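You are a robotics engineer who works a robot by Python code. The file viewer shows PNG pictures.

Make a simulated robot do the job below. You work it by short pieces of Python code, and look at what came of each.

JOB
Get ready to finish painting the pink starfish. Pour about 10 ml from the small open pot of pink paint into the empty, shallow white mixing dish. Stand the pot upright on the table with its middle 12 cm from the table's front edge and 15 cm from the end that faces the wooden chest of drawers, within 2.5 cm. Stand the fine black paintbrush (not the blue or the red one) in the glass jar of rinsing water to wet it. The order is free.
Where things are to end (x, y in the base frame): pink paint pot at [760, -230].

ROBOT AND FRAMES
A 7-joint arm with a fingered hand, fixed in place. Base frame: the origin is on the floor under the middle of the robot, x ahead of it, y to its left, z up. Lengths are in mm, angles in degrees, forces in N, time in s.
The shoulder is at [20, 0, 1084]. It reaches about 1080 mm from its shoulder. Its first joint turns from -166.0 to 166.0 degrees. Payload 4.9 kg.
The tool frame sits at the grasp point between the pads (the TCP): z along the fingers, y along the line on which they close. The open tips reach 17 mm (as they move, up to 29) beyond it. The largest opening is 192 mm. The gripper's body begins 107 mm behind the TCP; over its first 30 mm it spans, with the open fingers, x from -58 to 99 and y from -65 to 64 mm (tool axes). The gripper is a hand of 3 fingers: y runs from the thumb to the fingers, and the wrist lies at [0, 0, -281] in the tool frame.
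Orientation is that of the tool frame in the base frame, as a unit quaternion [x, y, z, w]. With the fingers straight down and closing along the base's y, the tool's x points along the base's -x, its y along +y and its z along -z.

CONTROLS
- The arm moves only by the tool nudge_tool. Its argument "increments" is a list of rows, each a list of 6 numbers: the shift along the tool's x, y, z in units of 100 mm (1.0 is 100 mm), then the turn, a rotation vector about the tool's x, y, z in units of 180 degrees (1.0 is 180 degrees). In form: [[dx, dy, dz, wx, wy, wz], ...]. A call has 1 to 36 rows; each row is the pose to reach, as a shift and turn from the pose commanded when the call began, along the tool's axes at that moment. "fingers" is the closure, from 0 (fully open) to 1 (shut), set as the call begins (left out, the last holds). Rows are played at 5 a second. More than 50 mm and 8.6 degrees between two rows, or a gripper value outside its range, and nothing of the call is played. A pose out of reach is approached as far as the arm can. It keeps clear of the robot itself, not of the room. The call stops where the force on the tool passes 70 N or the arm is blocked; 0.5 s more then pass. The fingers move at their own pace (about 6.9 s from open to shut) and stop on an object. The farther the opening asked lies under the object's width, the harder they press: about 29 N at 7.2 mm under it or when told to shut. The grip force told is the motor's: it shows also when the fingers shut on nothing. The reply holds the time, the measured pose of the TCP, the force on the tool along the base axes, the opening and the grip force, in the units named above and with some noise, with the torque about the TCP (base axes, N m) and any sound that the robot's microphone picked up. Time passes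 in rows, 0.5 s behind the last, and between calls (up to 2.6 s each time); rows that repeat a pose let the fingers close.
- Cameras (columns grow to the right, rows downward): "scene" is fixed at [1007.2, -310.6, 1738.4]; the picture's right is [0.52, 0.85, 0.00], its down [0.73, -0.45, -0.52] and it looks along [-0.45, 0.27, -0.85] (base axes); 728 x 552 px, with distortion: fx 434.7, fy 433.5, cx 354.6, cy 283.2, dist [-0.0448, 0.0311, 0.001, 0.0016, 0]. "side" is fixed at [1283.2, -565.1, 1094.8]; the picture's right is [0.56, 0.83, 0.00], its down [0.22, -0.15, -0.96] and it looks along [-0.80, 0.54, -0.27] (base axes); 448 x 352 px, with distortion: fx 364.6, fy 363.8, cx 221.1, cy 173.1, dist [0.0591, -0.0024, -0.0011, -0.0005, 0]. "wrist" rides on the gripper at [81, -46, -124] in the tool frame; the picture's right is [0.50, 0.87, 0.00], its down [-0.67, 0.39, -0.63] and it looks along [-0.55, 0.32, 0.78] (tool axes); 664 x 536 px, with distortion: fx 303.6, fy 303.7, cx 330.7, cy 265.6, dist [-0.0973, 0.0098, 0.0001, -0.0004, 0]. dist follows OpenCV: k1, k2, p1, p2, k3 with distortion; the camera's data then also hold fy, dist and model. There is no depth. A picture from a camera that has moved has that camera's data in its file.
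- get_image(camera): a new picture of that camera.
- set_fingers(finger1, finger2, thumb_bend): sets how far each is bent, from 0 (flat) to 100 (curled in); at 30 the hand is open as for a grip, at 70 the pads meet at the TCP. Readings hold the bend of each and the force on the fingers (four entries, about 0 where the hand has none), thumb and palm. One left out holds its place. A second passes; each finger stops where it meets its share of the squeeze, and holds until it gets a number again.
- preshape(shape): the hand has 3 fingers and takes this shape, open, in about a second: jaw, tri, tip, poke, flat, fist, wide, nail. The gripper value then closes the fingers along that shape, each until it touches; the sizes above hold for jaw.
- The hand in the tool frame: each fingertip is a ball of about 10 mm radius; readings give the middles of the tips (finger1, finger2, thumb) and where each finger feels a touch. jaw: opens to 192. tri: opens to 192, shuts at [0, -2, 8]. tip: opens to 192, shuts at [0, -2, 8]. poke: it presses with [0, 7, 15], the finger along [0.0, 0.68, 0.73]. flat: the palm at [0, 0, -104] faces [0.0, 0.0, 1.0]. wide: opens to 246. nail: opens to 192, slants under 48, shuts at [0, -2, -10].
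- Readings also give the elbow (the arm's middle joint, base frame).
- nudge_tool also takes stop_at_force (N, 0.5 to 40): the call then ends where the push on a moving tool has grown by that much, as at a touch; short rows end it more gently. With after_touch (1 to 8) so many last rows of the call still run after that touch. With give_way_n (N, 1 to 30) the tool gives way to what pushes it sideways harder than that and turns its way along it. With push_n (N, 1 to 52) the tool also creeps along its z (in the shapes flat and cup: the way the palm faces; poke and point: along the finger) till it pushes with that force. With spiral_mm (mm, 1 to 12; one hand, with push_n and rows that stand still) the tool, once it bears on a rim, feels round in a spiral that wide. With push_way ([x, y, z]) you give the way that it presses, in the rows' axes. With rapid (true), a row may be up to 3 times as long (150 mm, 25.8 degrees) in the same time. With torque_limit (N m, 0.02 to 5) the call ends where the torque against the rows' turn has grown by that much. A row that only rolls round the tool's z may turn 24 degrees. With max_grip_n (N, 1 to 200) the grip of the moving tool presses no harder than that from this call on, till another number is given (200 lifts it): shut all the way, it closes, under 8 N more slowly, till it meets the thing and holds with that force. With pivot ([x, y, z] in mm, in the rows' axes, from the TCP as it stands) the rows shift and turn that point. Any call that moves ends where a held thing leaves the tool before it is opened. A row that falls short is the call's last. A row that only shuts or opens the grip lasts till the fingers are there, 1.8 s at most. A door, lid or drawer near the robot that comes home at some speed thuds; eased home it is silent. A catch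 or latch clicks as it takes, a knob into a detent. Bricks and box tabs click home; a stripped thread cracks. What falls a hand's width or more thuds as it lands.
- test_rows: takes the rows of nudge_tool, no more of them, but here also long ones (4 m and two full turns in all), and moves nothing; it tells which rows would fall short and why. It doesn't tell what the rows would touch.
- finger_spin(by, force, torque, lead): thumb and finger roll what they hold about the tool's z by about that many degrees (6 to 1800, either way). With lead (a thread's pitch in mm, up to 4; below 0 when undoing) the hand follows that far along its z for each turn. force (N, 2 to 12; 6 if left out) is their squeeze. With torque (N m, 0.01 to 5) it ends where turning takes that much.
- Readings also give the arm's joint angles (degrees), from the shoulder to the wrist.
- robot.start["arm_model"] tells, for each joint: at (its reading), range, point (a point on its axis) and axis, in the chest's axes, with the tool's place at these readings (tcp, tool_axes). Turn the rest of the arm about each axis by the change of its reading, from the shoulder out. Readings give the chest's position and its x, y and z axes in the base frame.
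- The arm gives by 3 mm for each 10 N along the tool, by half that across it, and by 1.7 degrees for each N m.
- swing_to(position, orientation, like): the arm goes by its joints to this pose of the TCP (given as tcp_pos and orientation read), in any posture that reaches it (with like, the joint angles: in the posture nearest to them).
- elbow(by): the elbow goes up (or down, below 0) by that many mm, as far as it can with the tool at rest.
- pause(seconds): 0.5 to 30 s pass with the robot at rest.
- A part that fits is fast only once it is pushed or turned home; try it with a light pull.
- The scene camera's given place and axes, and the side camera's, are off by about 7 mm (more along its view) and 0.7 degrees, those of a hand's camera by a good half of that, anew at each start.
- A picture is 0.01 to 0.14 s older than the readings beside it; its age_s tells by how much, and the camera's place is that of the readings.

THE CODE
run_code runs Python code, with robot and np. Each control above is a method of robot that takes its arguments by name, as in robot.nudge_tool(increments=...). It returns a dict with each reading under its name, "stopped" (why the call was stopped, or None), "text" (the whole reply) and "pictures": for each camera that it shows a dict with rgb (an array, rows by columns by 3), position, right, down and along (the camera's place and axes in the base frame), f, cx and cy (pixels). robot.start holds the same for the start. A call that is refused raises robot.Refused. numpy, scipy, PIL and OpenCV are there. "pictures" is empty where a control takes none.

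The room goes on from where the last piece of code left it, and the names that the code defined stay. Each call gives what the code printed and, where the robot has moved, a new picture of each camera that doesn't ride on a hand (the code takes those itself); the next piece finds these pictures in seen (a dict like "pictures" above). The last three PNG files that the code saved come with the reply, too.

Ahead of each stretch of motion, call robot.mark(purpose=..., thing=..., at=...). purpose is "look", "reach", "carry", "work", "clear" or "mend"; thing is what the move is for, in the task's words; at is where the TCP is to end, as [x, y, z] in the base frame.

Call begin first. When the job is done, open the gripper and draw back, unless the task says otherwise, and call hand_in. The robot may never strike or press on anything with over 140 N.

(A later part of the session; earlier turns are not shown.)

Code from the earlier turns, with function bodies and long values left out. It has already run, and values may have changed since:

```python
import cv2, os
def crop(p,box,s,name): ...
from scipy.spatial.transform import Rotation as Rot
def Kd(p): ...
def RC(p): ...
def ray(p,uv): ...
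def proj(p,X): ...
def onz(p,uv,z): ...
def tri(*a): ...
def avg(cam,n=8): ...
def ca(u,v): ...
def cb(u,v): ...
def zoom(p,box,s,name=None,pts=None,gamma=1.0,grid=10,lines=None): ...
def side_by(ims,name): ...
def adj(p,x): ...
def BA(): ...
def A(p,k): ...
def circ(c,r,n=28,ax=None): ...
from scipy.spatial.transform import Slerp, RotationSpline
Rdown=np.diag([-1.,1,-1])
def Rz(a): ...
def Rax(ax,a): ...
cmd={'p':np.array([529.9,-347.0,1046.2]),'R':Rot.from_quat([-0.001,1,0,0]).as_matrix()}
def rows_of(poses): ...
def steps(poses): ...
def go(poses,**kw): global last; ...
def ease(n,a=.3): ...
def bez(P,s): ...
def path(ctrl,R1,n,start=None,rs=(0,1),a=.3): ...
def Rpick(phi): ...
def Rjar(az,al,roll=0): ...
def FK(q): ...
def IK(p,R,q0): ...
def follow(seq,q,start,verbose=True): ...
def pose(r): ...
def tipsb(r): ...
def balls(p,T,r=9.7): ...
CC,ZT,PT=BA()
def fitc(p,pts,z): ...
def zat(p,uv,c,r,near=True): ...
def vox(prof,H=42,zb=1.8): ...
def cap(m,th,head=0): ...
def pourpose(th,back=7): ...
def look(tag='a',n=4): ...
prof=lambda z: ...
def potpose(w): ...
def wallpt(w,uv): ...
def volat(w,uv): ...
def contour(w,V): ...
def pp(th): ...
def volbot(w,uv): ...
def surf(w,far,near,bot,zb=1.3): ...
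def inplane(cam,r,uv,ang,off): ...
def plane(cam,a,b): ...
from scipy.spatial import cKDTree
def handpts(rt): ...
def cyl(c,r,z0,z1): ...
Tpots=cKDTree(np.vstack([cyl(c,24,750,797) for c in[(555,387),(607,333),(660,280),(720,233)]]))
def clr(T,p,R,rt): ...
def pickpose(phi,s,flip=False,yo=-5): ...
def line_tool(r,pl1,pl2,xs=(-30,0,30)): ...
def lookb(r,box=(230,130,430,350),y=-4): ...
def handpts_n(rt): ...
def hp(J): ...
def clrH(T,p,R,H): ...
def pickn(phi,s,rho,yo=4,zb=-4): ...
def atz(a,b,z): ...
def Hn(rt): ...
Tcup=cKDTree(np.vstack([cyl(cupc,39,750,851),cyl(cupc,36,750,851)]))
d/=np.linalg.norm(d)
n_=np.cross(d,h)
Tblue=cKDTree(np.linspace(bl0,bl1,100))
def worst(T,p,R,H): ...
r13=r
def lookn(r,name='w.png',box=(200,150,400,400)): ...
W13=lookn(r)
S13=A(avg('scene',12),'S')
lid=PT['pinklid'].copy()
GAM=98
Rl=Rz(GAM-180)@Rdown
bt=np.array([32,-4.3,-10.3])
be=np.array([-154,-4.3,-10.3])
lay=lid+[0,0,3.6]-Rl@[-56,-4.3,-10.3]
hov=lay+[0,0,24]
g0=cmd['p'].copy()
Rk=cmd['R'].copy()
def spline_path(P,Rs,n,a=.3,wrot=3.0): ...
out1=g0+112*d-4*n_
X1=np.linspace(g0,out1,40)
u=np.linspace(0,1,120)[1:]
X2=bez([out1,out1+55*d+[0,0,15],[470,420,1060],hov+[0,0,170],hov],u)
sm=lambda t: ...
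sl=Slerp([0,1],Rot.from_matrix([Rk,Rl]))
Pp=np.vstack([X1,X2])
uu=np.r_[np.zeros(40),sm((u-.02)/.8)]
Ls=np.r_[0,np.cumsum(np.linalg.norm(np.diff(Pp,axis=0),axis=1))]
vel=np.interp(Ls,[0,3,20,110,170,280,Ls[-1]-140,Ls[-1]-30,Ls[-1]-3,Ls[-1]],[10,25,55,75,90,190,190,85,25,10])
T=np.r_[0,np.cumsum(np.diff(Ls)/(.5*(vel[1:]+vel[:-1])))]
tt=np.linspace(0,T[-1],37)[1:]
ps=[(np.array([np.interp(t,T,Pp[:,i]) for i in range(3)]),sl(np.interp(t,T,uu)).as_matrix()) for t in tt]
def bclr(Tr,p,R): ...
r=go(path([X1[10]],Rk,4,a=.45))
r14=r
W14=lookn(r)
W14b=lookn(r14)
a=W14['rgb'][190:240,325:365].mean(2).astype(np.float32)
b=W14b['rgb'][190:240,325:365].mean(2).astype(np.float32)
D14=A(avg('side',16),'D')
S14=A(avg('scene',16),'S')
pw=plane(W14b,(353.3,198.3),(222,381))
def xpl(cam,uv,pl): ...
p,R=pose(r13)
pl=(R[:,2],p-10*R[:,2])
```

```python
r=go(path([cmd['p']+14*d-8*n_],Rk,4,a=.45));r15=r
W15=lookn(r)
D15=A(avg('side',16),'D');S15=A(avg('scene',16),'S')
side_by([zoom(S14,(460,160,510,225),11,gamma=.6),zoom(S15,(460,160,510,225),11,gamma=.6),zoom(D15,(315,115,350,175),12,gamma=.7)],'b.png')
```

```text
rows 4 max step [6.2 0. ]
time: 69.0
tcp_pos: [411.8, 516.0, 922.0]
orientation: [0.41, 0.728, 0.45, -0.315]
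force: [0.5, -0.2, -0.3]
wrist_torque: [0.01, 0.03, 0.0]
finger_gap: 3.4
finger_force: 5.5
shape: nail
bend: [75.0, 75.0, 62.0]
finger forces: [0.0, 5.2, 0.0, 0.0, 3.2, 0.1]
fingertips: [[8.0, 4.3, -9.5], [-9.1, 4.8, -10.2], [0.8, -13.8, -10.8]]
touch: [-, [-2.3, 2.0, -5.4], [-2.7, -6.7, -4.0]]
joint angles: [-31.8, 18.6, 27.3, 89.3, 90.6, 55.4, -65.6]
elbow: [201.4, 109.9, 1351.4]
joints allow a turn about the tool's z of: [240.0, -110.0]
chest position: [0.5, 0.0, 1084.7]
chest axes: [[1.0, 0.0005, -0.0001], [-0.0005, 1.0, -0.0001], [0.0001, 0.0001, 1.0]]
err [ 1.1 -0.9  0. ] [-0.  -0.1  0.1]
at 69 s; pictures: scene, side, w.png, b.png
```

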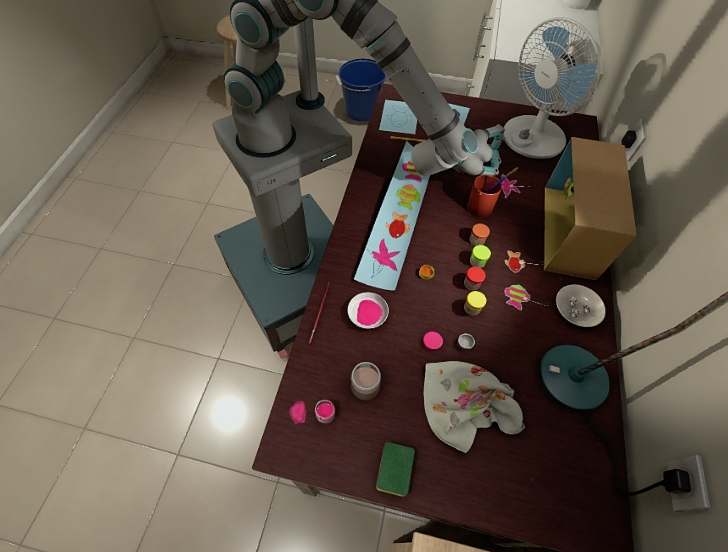

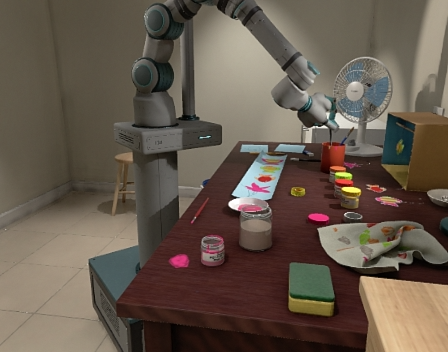

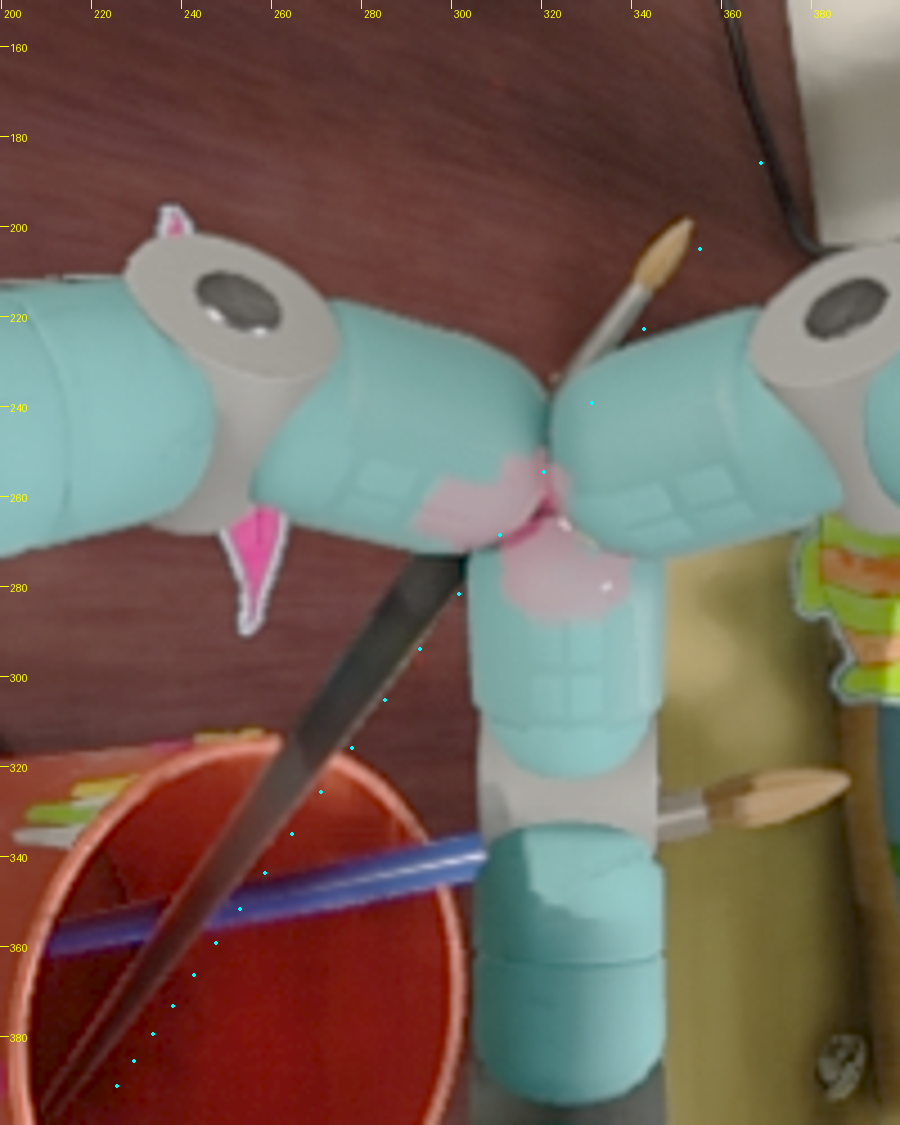

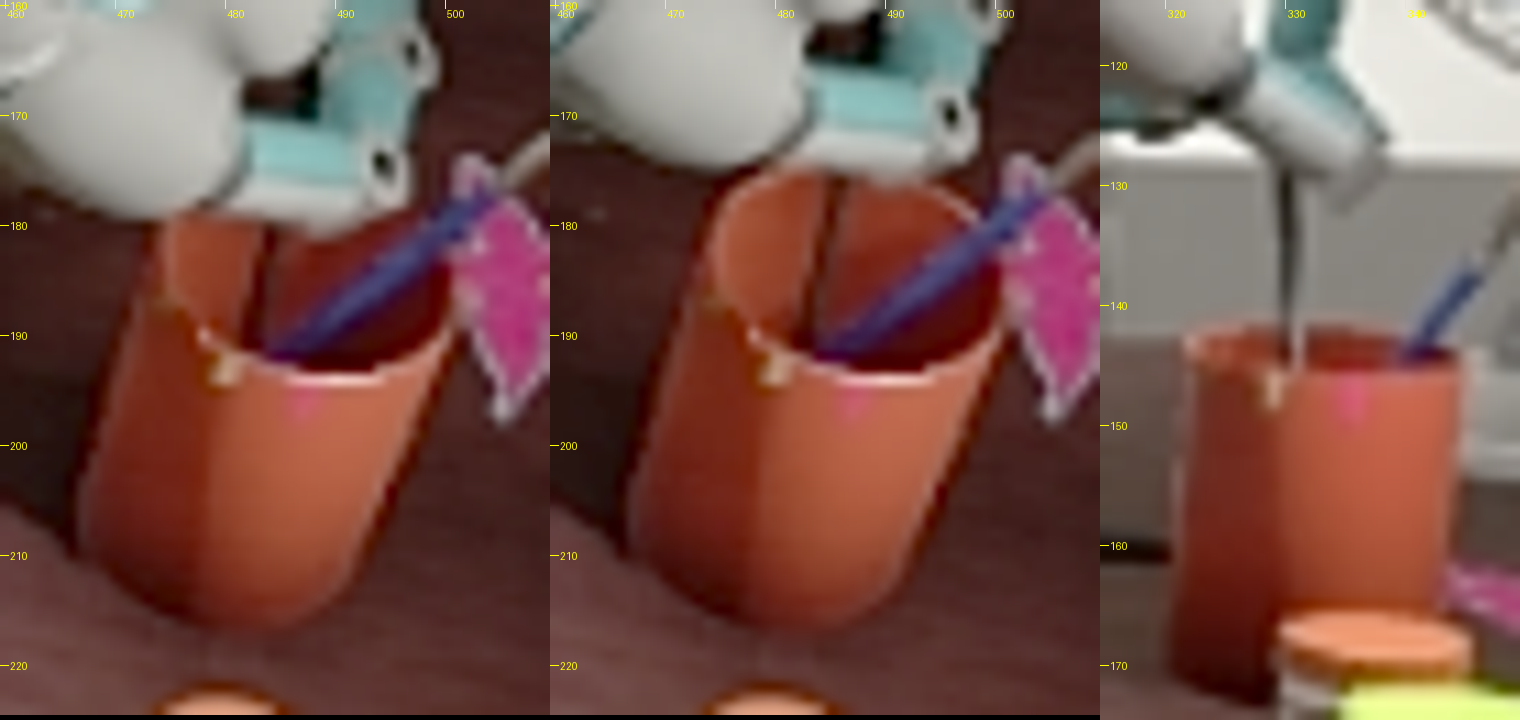

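```python
pw=plane(W15,(353.3,198.3),(212,394));p,R=pose(r15)
Q=np.array([R.T@(xpl(cam,uv,pw)-p) for cam,uv in[(D15,(330.1,130)),(D15,(330.2,135)),(D15,(330.1,140.5)),(S15,(485.6,177)),(S15,(484.3,184)),(S15,(483.3,190))]]);print(Q)
cf=np.polyfit(Q[:,0],Q[:,1:],1);print(cf*[[100],[1]])
bt=np.array([29.5,-3,-3.8]);be=np.array([-156.5,-10.7,-14.5])
def brushframe(bt,be):
    x=(bt-be)/np.linalg.norm(bt-be);y=np.cross([0,0,1],x);y/=np.linalg.norm(y);return np.c_[x,y,np.cross(x,y)]
B=brushframe(bt,be);bpt=lambda s:bt-s*B[:,0]
Rl=Rz(GAM-180)@Rdown@B.T
lay=lid+[0,0,3.6]-Rl@bpt(86);hov=lay+[0,0,18]
cupc=np.array([463.7,467.2]);Tcup=cKDTree(np.vstack([cyl(cupc,39,750,851),cyl(cupc,36,750,851)]))
g1=cmd['p'].copy()
ps=path([g1+[-8,4,100],g1+[-8,4,125],[480,420,1030],hov+[0,0,190],hov],Rl,28,rs=(.12,.85),a=.33)
for p,R in ps: print(p,p+R@be,bclr(Tcup,p,R),bclr(Tblue,p,R),bclr(Tpots,p,R),'hand',[round(clrH(Tr,p,R,Hn(11))) for Tr in(Tcup,Tblue,Tpots)])
print(steps(ps))
```

```text
[[ -37.5   -6.1   -6.8]
 [ -57.3   -7.1   -8.1]
 [ -79.    -8.4  -10.4]
 [ -81.4   -8.5  -10.4]
 [-101.5   -9.1  -10.7]
 [-118.9   -9.6  -10.5]]
[[ 4.4  4.9]
 [-4.6 -5.6]]
[410.6 516.9 923.1] [474.9 451.8 794.9] 12 14 79 hand [49, 42, 130]
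[410.3 517.1 927.2] [474.5 452.  799. ] 14 15 79 hand [53, 45, 134]
[409.7 517.4 935.2] [473.9 452.3 806.9] 18 19 81 hand [61, 49, 140]
[408.8 517.7 947.6] [473.1 452.6 819.4] 19 24 84 hand [73, 56, 151]
[408.2 517.5 965. ] [472.5 452.4 836.8] 19 33 91 hand [90, 66, 166]
[409.7 514.5 987. ] [474.  449.3 858.7] 17 46 100 hand [112, 80, 184]
[ 419.5  501.5 1007.8] [482.9 432.6 881.1] 30 73 104 hand [132, 99, 198]
[ 438.2  478.8 1016.7] [499.3 400.  894.8] 57 108 103 hand [144, 118, 203]
[ 460.2  452.8 1017.6] [518.6 363.5 901.7] 92 136 106 hand [148, 133, 204]
[ 483.5  425.8 1014.2] [538.9 326.1 905.5] 124 156 115 hand [153, 150, 200]
[ 506.8  399.1 1008.3] [558.9 289.7 907.6] 150 171 118 hand [157, 167, 196]
[ 530.   372.8 1000.7] [578.7 254.4 908.8] 169 185 127 hand [163, 186, 192]
[553.  346.8 991.6] [598.3 220.3 909.3] 182 204 128 hand [174, 209, 184]
[575.9 321.2 981.1] [617.5 187.4 909. ] 192 225 136 hand [189, 230, 177]
[598.5 295.9 969.2] [636.5 155.9 907.8] 205 248 143 hand [208, 252, 167]
[620.8 271.2 955.7] [655.1 125.8 905.7] 222 272 146 hand [227, 275, 155]
[642.6 247.1 940.6] [673.2  97.4 902.3] 242 295 143 hand [247, 298, 141]
[663.8 223.8 923.4] [690.7  70.8 897.1] 263 318 133 hand [268, 315, 126]
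[684.1 201.6 903.8] [707.3  46.4 889.8] 286 340 116 hand [279, 321, 108]
[702.  182.1 882.4] [721.8  25.8 880.2] 308 359 93 hand [278, 326, 88]
[716.4 166.4 860. ] [734.1  10.  865.5] 327 374 70 hand [279, 331, 70]
[726.8 155.1 837.9] [744.6  -1.3 843.4] 343 384 53 hand [283, 338, 56]
[733.3 148.1 817.9] [751.1  -8.4 823.4] 352 390 42 hand [285, 340, 43]
[736.7 144.4 801.3] [754.4 -12.  806.8] 357 392 38 hand [285, 340, 35]
[738.1 142.9 789.1] [755.8 -13.5 794.5] 359 393 39 hand [284, 338, 30]
[738.5 142.5 781.2] [756.2 -13.9 786.7] 360 393 39 hand [283, 337, 27]
[738.6 142.4 777.1] [756.3 -14.  782.6] 360 392 39 hand [282, 335, 26]
[738.6 142.4 776. ] [756.3 -14.  781.5] 360 392 39 hand [282, 335, 25]
(np.float64(35.90012364435964), np.float64(4.847462031638885))
at 69 s; pictures: none, as the robot has not moved
```

```python
robot.mark(purpose='carry',thing='fine black paintbrush, to a rest on the loose lid so as to take it by the handle',at=lay.round(1).tolist())
r=go(ps);r16=r
W16=A(avg('wrist',6),'W');D16=A(avg('side',16),'D');S16=A(avg('scene',16),'S')
p,R=pose(r);M=np.vstack([[p+R@bpt(s) for s in np.linspace(0,186,12)],circ(lid,23.5)])
zoom(W16,(180,170,400,430),4.5,'w.png',grid=20,gamma=.55,pts=proj(W16,M))
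side_by([zoom(S16,(385,295,485,380),8,gamma=.55,pts=proj(S16,M)),zoom(D16,(275,170,365,235),11,gamma=.55,pts=proj(D16,M))],'b.png')
```

```text
rows 28 max step [35.9  4.8]
time: 74.8
tcp_pos: [741.2, 141.8, 777.9]
orientation: [0.64, 0.768, 0.021, -0.021]
force: [-0.7, 0.8, 0.6]
wrist_torque: [0.01, -0.02, -0.02]
finger_gap: 3.4
finger_force: 4.6
shape: nail
bend: [75.0, 75.0, 62.0]
finger forces: [0.0, 5.1, 0.1, 0.1, 3.0, 0.1]
fingertips: [[8.0, 4.3, -9.5], [-9.1, 4.8, -10.2], [0.8, -13.8, -10.8]]
touch: [-, [-2.9, 3.7, -4.6], [-3.1, -5.9, -4.2]]
joint angles: [-15.2, 58.2, 9.3, 48.4, 3.7, 63.5, 3.2]
elbow: [343.9, 87.1, 1212.9]
joints allow a turn about the tool's z of: [170.0, -170.0]
chest position: [0.5, 0.0, 1084.7]
chest axes: [[1.0, 0.0005, -0.0001], [-0.0005, 1.0, -0.0001], [0.0001, 0.0001, 1.0]]
err [ 2.6 -0.6  1.9] [ 0.1 -0.2  0. ]
at 75 s; pictures: scene, side, w.png, b.png
```

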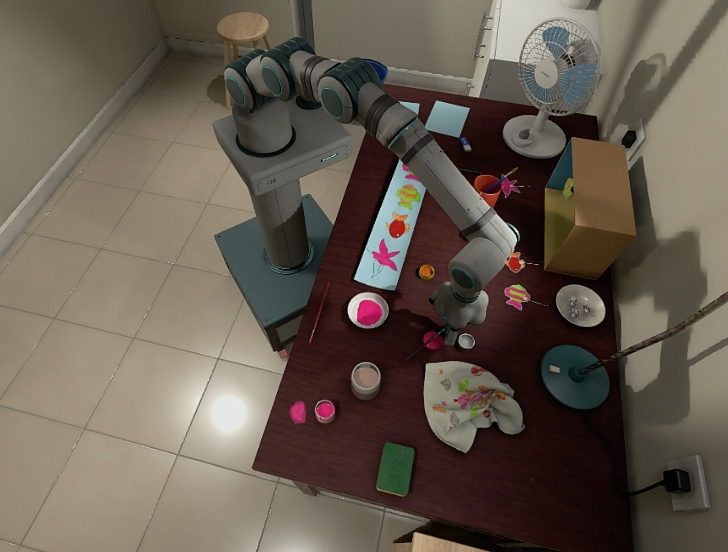

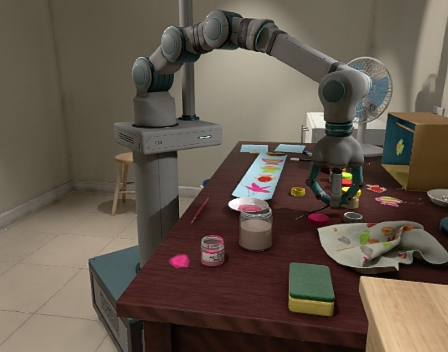

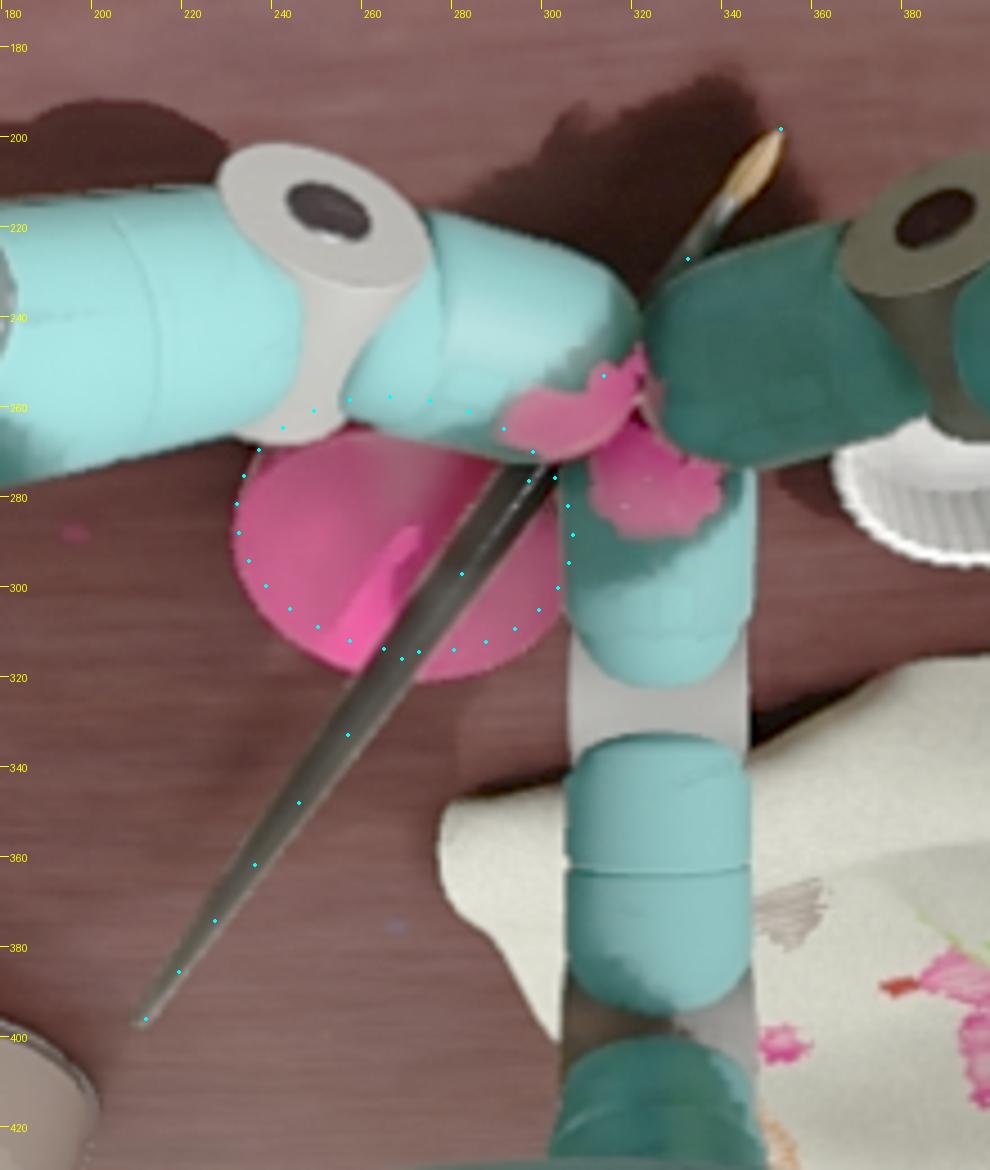

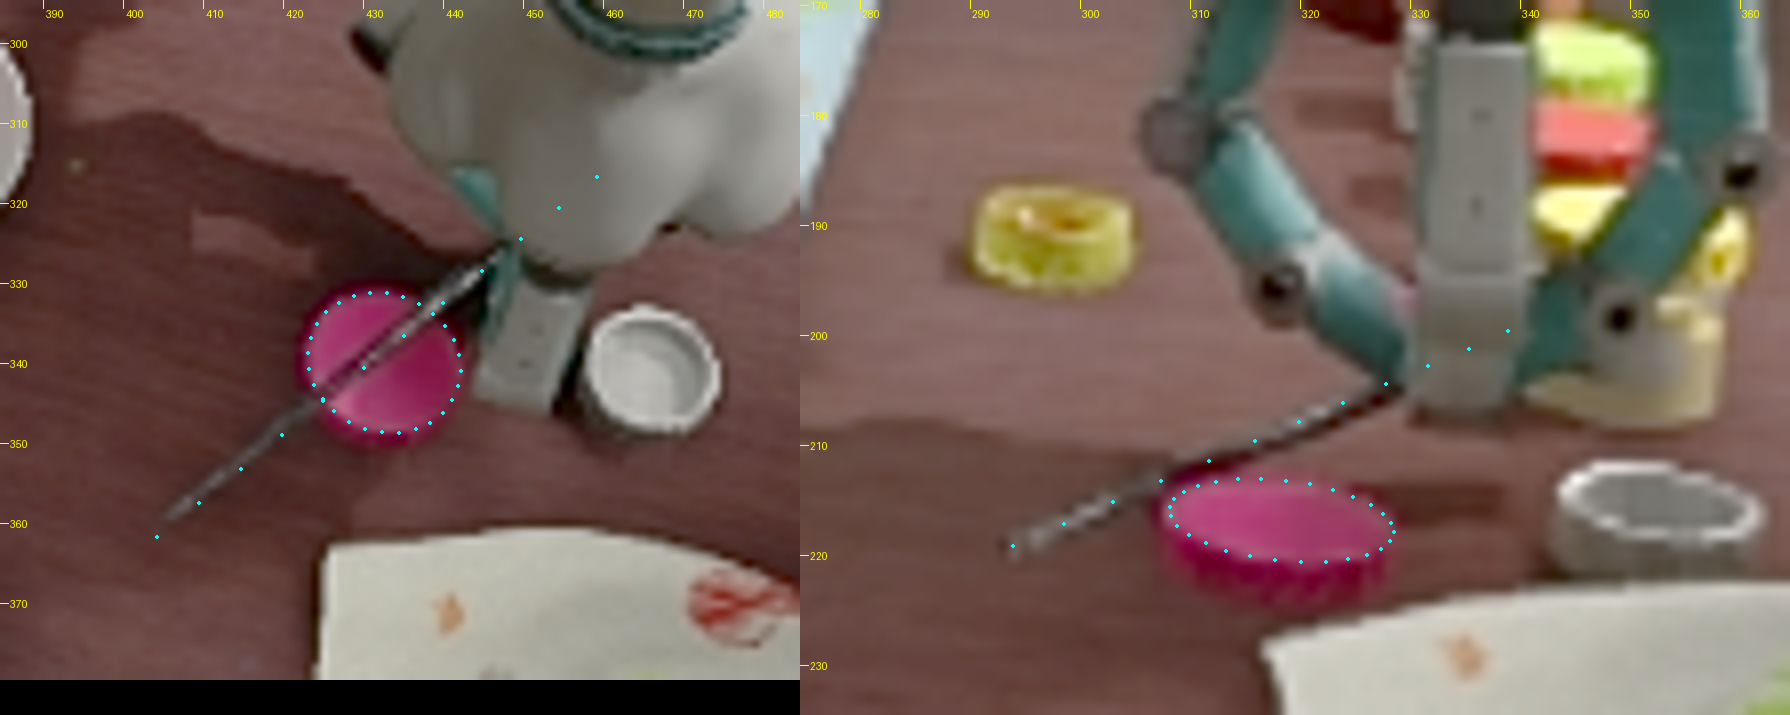

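```python
side_by([zoom(S16,(400,320,452,366),16,gamma=.55,grid=5),zoom(D16,(288,196,336,228),20,gamma=.55,grid=5)],'b.png')
pS=plane(S16,(405,359.3),(444,328.4));pD=plane(D16,(294,219.4),(326,205.9))
def aty(a,b,y): return np.linalg.solve(np.array([a[0],b[0],[0,1,0]]),[a[0]@a[1],b[0]@b[1],y])
print([aty(pS,pD,y) for y in(-10,60,85,110)])
p,R=pose(r16);print([p+R@bpt(s) for s in(186,111,86,61)])
lp=[(231.5,288),(235,302),(245,313),(258,319),(276,320.8),(290,317.5),(300,310),(236,275),(244,268.5)]
print([fitc(W16,lp,z) for z in(758,760,762,764)],lid)
```

```text
[array([754.2, -10. , 779.6]), array([745.4,  60. , 779.9]), array([742.3,  85. , 780. ]), array([739.1, 110. , 780.1])]
[array([758.9, -14.2, 783.1]), array([748.4,  60.1, 783.2]), array([744.9,  84.8, 783.3]), array([741.5, 109.6, 783.3])]
[([745.57, 79.18, 24.62], 0.29), ([744.79, 80.84, 24.29], 0.29), ([744.0, 82.5, 23.96], 0.29), ([743.22, 84.15, 23.63], 0.28)] [742.3  85.5 759.9]
at 75 s; pictures: b.png
```

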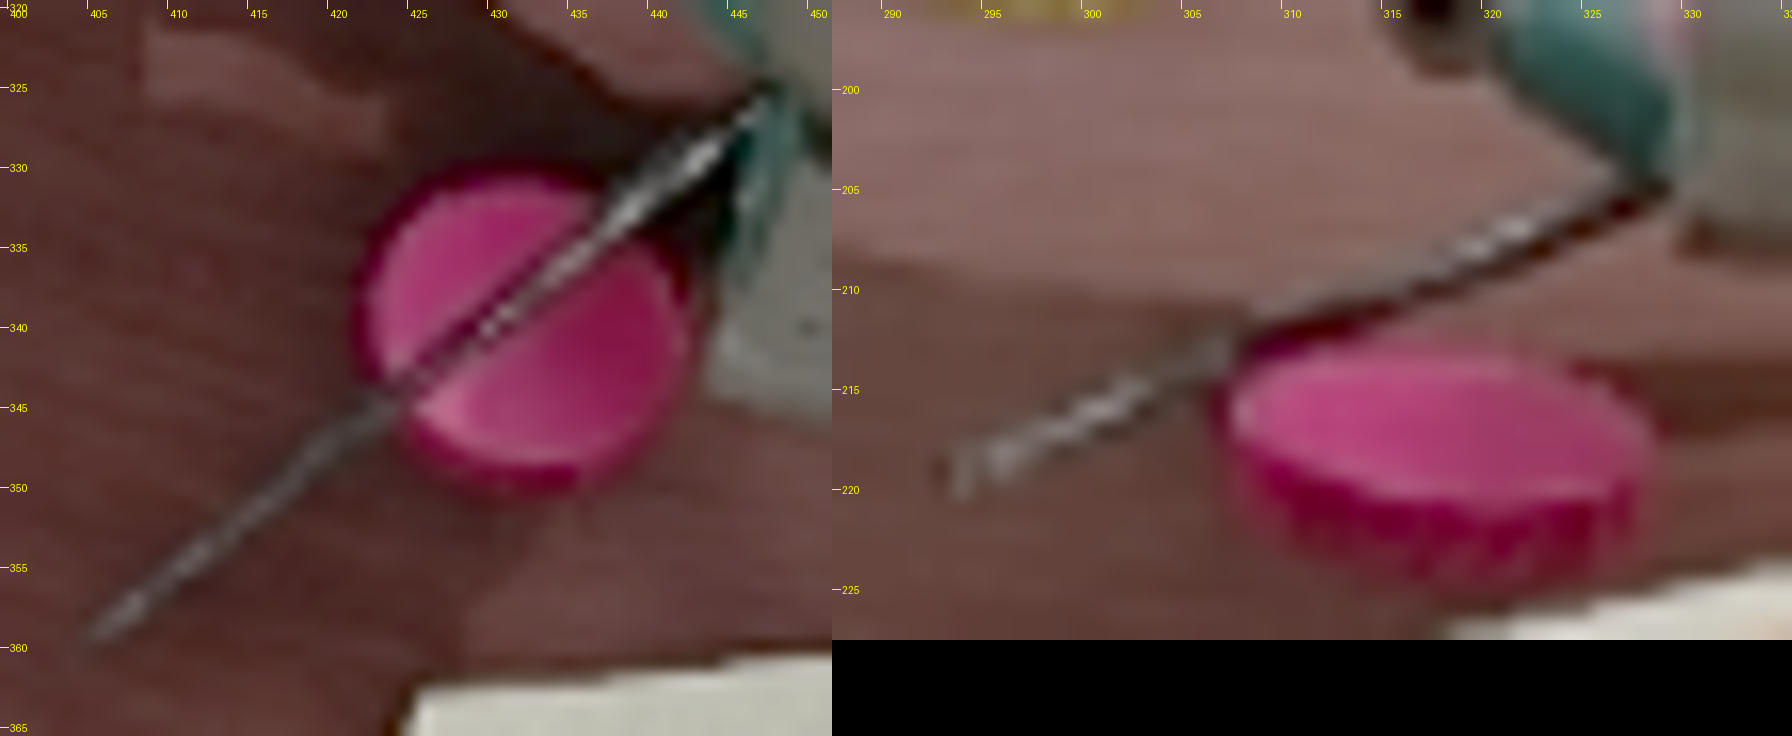

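```python
r=go(path([cmd['p']-[0,0,17.0]],cmd['R'],5,a=.45))
W17=A(avg('wrist',3),'W')
robot.mark(purpose='clear',thing='fine black paintbrush, let go on the lid for the new grip',at=cmd['p'].round(1).tolist())
r=go([(cmd['p'],cmd['R'])],fingers=0.87);r18=r
W18=A(avg('wrist',4),'W');D18=A(avg('side',12),'D');S18=A(avg('scene',12),'S')
side_by([zoom(W17,(180,170,400,430),3.8,grid=20,gamma=.55),zoom(W18,(180,170,400,430),3.8,grid=20,gamma=.55)],'w.png')
side_by([zoom(S18,(385,295,485,380),8,gamma=.55),zoom(D18,(275,170,365,235),11,gamma=.55)],'b.png')
```

```text
rows 5 max step [6.1 0. ]
time: 76.0
tcp_pos: [739.7, 143.1, 759.0]
orientation: [0.64, 0.768, 0.02, -0.02]
force: [-0.2, 0.3, -0.4]
wrist_torque: [-0.04, -0.02, 0.0]
finger_gap: 3.4
finger_force: 5.1
shape: nail
bend: [75.0, 75.0, 62.0]
finger forces: [6.6, 6.2, 0.0, 0.0, 3.4, 0.0]
fingertips: [[8.0, 4.3, -9.5], [-9.1, 4.8, -10.2], [0.8, -13.8, -10.8]]
touch: [[1.7, 1.8, -3.6], [-3.9, 2.7, -5.3], [-4.0, -6.2, -4.0]]
joint angles: [-15.3, 59.7, 9.7, 47.9, 3.7, 62.3, 3.2]
elbow: [349.4, 90.8, 1204.0]
joints allow a turn about the tool's z of: [170.0, -170.0]
chest position: [0.5, 0.0, 1084.7]
chest axes: [[1.0, 0.0005, -0.0001], [-0.0005, 1.0, -0.0001], [0.0001, 0.0001, 1.0]]
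err [1.1 0.7 0. ] [-0.  -0.2  0. ]
rows 1 max step [0. 0.]
time: 77.0
tcp_pos: [740.3, 142.6, 758.6]
orientation: [0.64, 0.768, 0.02, -0.02]
force: [-0.5, 0.0, -0.2]
mean force: [0.11, 0.18, 0.5]
wrist_torque: [-0.02, 0.0, 0.01]
finger_gap: 24.9
finger_force: 0.1
shape: nail
bend: [71.0, 71.0, 58.0]
finger forces: [0.0, 0.0, 0.0, 0.0, 0.0, 0.1]
fingertips: [[19.0, 11.1, -10.7], [-18.1, 10.4, -11.4], [-0.3, -22.2, -10.1]]
joint angles: [-15.2, 59.6, 9.7, 47.9, 3.7, 62.1, 3.2]
elbow: [349.4, 90.8, 1204.0]
joints allow a turn about the tool's z of: [170.0, -170.0]
chest position: [0.5, 0.0, 1084.7]
chest axes: [[1.0, 0.0005, -0.0001], [-0.0005, 1.0, -0.0001], [0.0001, 0.0001, 1.0]]
err [ 1.7  0.2 -0.4] [-0.  -0.2  0. ]
at 77 s; pictures: scene, side, w.png, b.png
```

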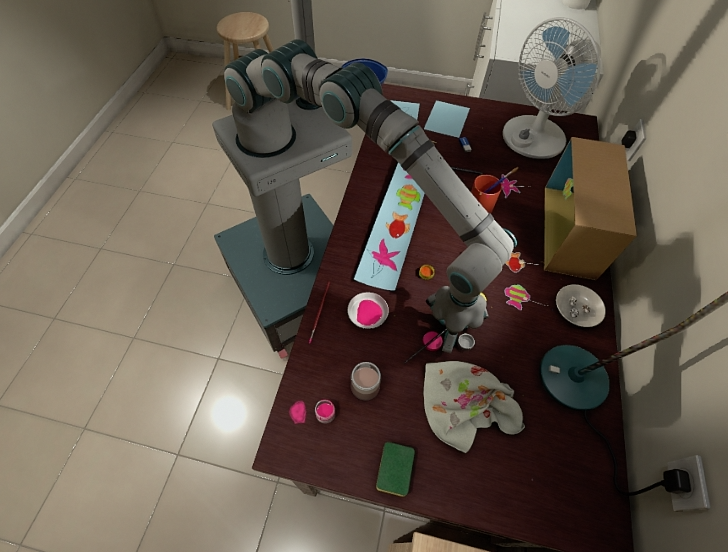

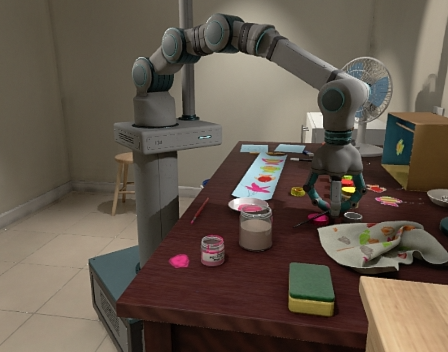

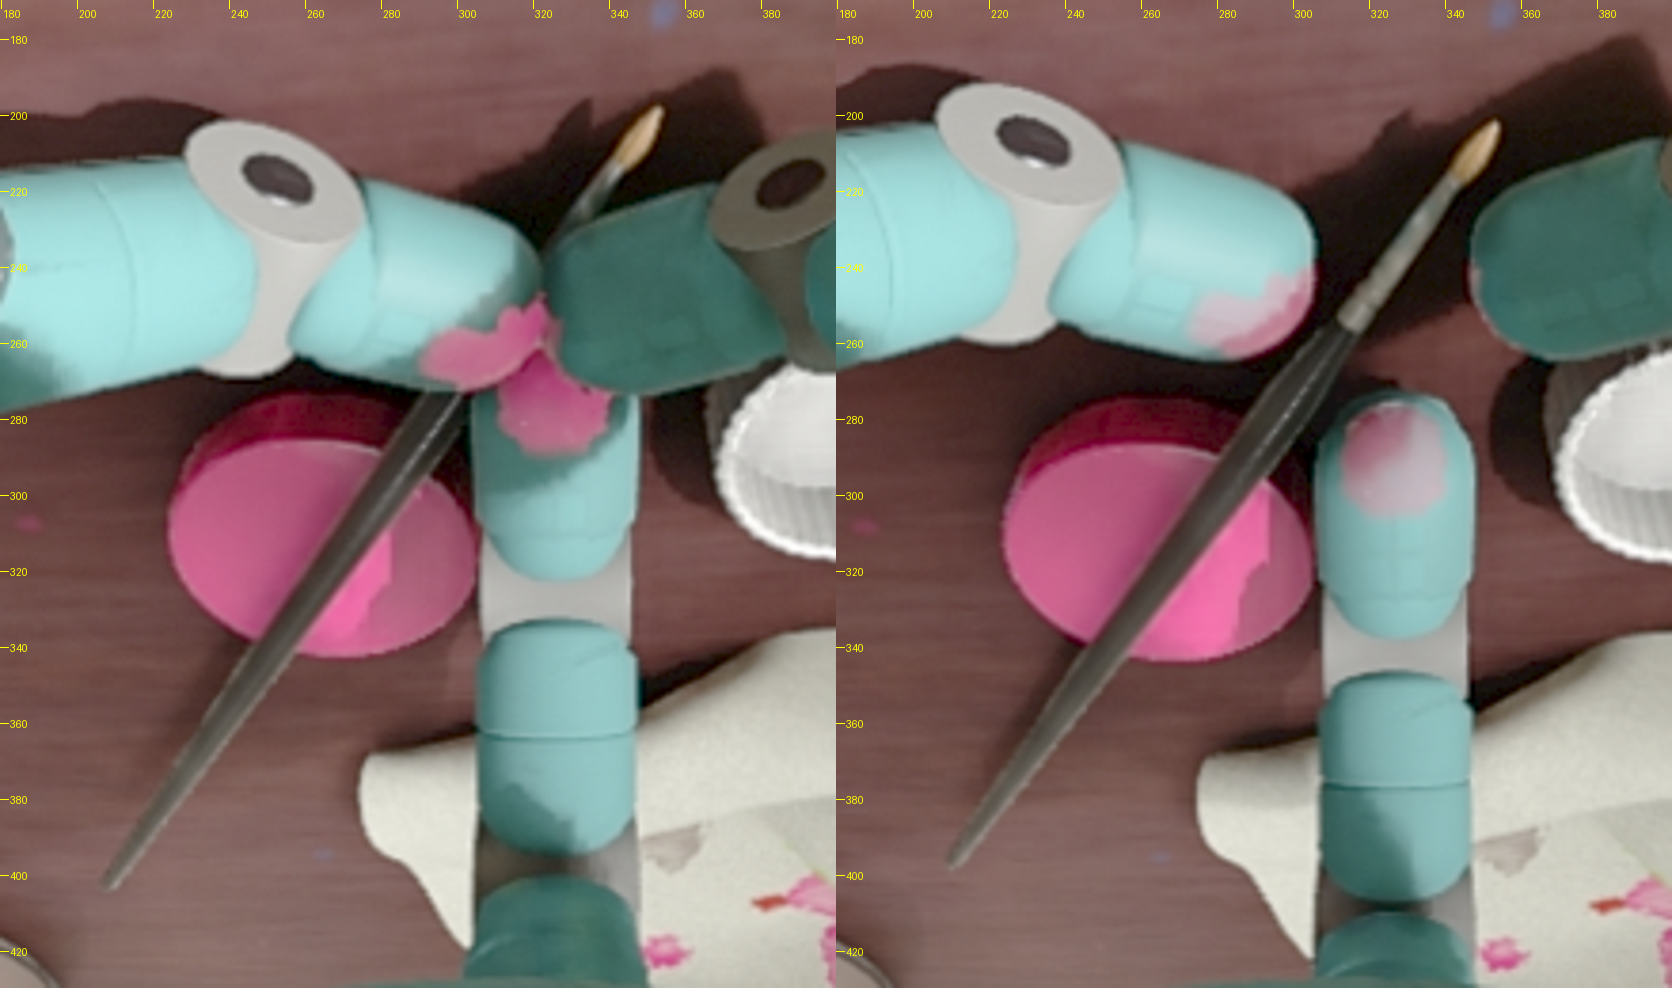

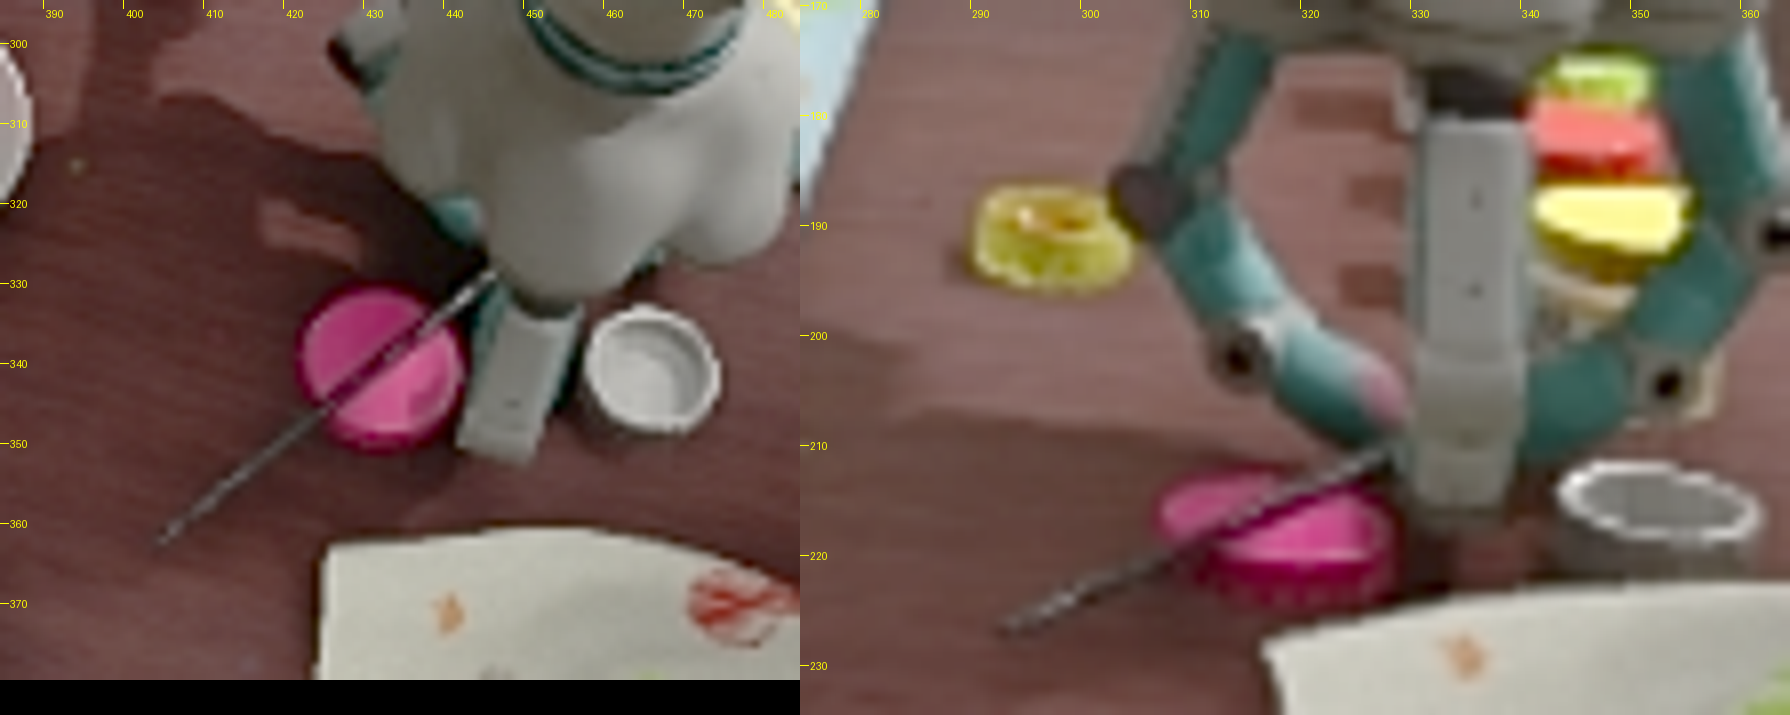

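```python
W18=A(avg('wrist',4),'W');D18=A(avg('side',16),'D');S18=A(avg('scene',16),'S')
pS=plane(S18,(404.3,362.3),(444,330.8));pD=plane(D18,(292.7,227.1),(326,212.1))
a,b=aty(pS,pD,-10),aty(pS,pD,110);print(a,b)
pw=plane(W18,(353.7,201.3),(209.8,398));p,R=pose(r18)
e0=xpl(W18,(316,252.5),(R[:,2],p-5.8*R[:,2]));print(R.T@(e0-p),e0)
sl_=(b[2]-a[2])/np.linalg.norm(b-a)
e1=onz(W18,(209.8,398),e0[2]-157*sl_);bd=(e0-e1)/np.linalg.norm(e0-e1);print(e1,bd*100,(b-a)/np.linalg.norm(b-a)*100)
bd=bd+(b-a)/np.linalg.norm(b-a);bd/=np.linalg.norm(bd)
y=np.cross([0,0,-1],bd);y/=np.linalg.norm(y);R2=np.c_[bd,y,np.cross(bd,y)]
g2=(e0-110*bd)-R2@[0,-5.2,-7.6]+(cmd['p']-p);print(g2)
ps=path([cmd['p']+[0,0,40],cmd['p']+[0,0,32],g2+[0,0,32],g2+[0,0,42],g2],R2,13,rs=(.12,.8),a=.4)
print(np.array([q for q,_ in ps]))
zoom(W18,(180,170,400,430),3.8,'w.png',grid=20,gamma=.55,pts=[(353.7,201.3),(209.8,398),(316,252.5)])
```

```text
[755.  -10.  762.6] [740.3 110.  764.1]
[-4.1 -3.5 -5.8] [737.6 137.6 764.1]
[759.2 -20.7 762.2] [-13.5  99.1   1.2] [-12.2  99.2   1.2]
[755.2  29.1 755.6]
[[738.6 142.4 760.3]
 [738.6 142.4 765.2]
 [738.7 141.4 774.8]
 [740.  132.7 785.5]
 [742.6 115.  789.4]
 [745.5  95.  790.2]
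 [748.5  75.  789.7]
 [751.4  55.1 787.9]
 [753.9  37.7 782.8]
 [755.1  29.9 771.3]
 [755.2  29.2 761.7]
 [755.2  29.1 756.8]
 [755.2  29.1 755.6]]
at 77 s; pictures: w.png
```

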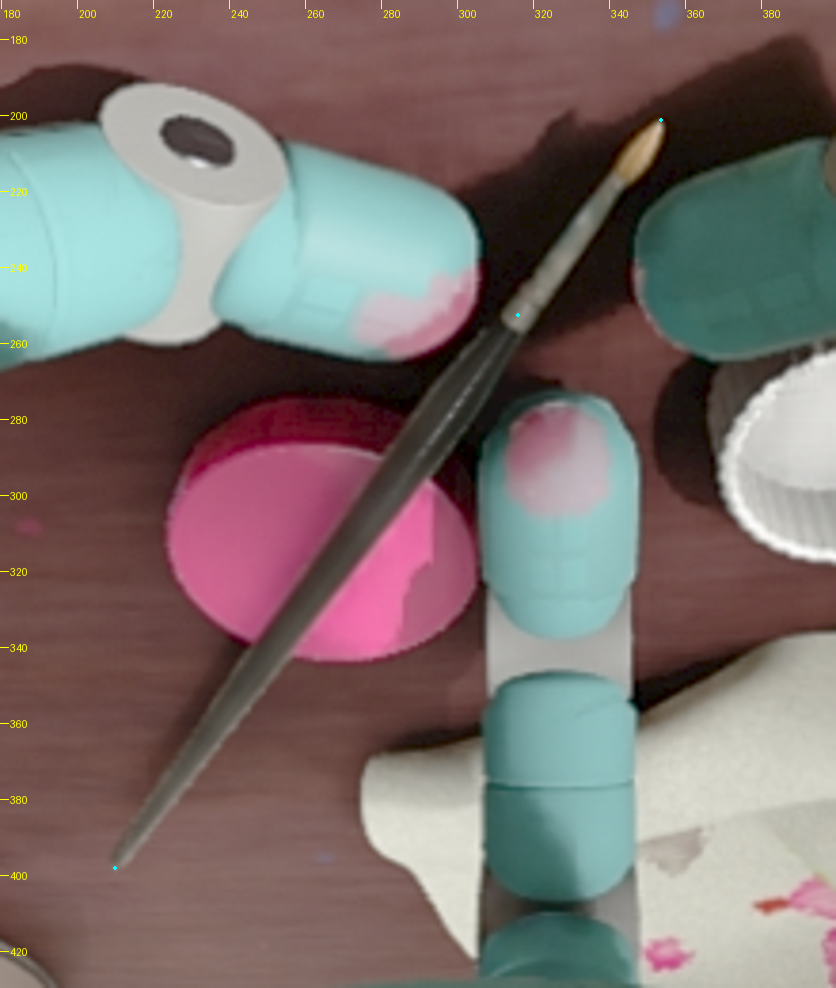

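```python
g2=g2+R2@[0,0.6,0]
ps=path([cmd['p']+[0,0,36],cmd['p']+[0,0,26],g2+[0,0,26],g2+[0,0,40],g2],R2,12,rs=(.12,.8),a=.42)
robot.mark(purpose='reach',thing='handle of the fine black paintbrush',at=g2.round(1).tolist())
r=go(ps);r19=r
W19=A(avg('wrist',4),'W');D19=A(avg('side',12),'D');S19=A(avg('scene',12),'S')
p,R=pose(r);M=np.array([p+R@[x,-5.8,-7.6] for x in range(-40,141,15)])
zoom(W19,(220,0,664,380),2.8,'w.png',grid=20,gamma=.55,pts=proj(W19,M))
side_by([zoom(S19,(385,295,485,380),8,gamma=.55,pts=proj(S19,M)),zoom(D19,(265,180,355,245),11,gamma=.55,pts=proj(D19,np.vstack([M,tipsb(r)])))],'b.png')
```

```text
rows 12 max step [21.8  0.8]
time: 79.7
tcp_pos: [757.8, 29.4, 756.0]
orientation: [0.659, 0.752, 0.004, -0.006]
force: [0.5, -0.1, -0.6]
wrist_torque: [0.01, -0.02, 0.04]
finger_gap: 24.8
finger_force: 0.0
shape: nail
bend: [71.0, 71.0, 58.0]
finger forces: [0.1, 0.0, 0.0, 0.0, 0.0, 0.0]
fingertips: [[19.0, 11.1, -10.7], [-18.1, 10.4, -11.4], [-0.3, -22.2, -10.1]]
joint angles: [-7.3, 61.4, 9.4, 46.1, 0.9, 63.2, -0.6]
elbow: [359.0, 45.6, 1189.9]
joints allow a turn about the tool's z of: [170.0, -170.0]
chest position: [0.5, -0.1, 1084.7]
chest axes: [[1.0, 0.0005, -0.0001], [-0.0005, 1.0, 0.0], [0.0001, 0.0, 1.0]]
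err [2.  0.2 0.4] [0.1 0.1 0.2]
at 80 s; pictures: scene, side, w.png, b.png
```

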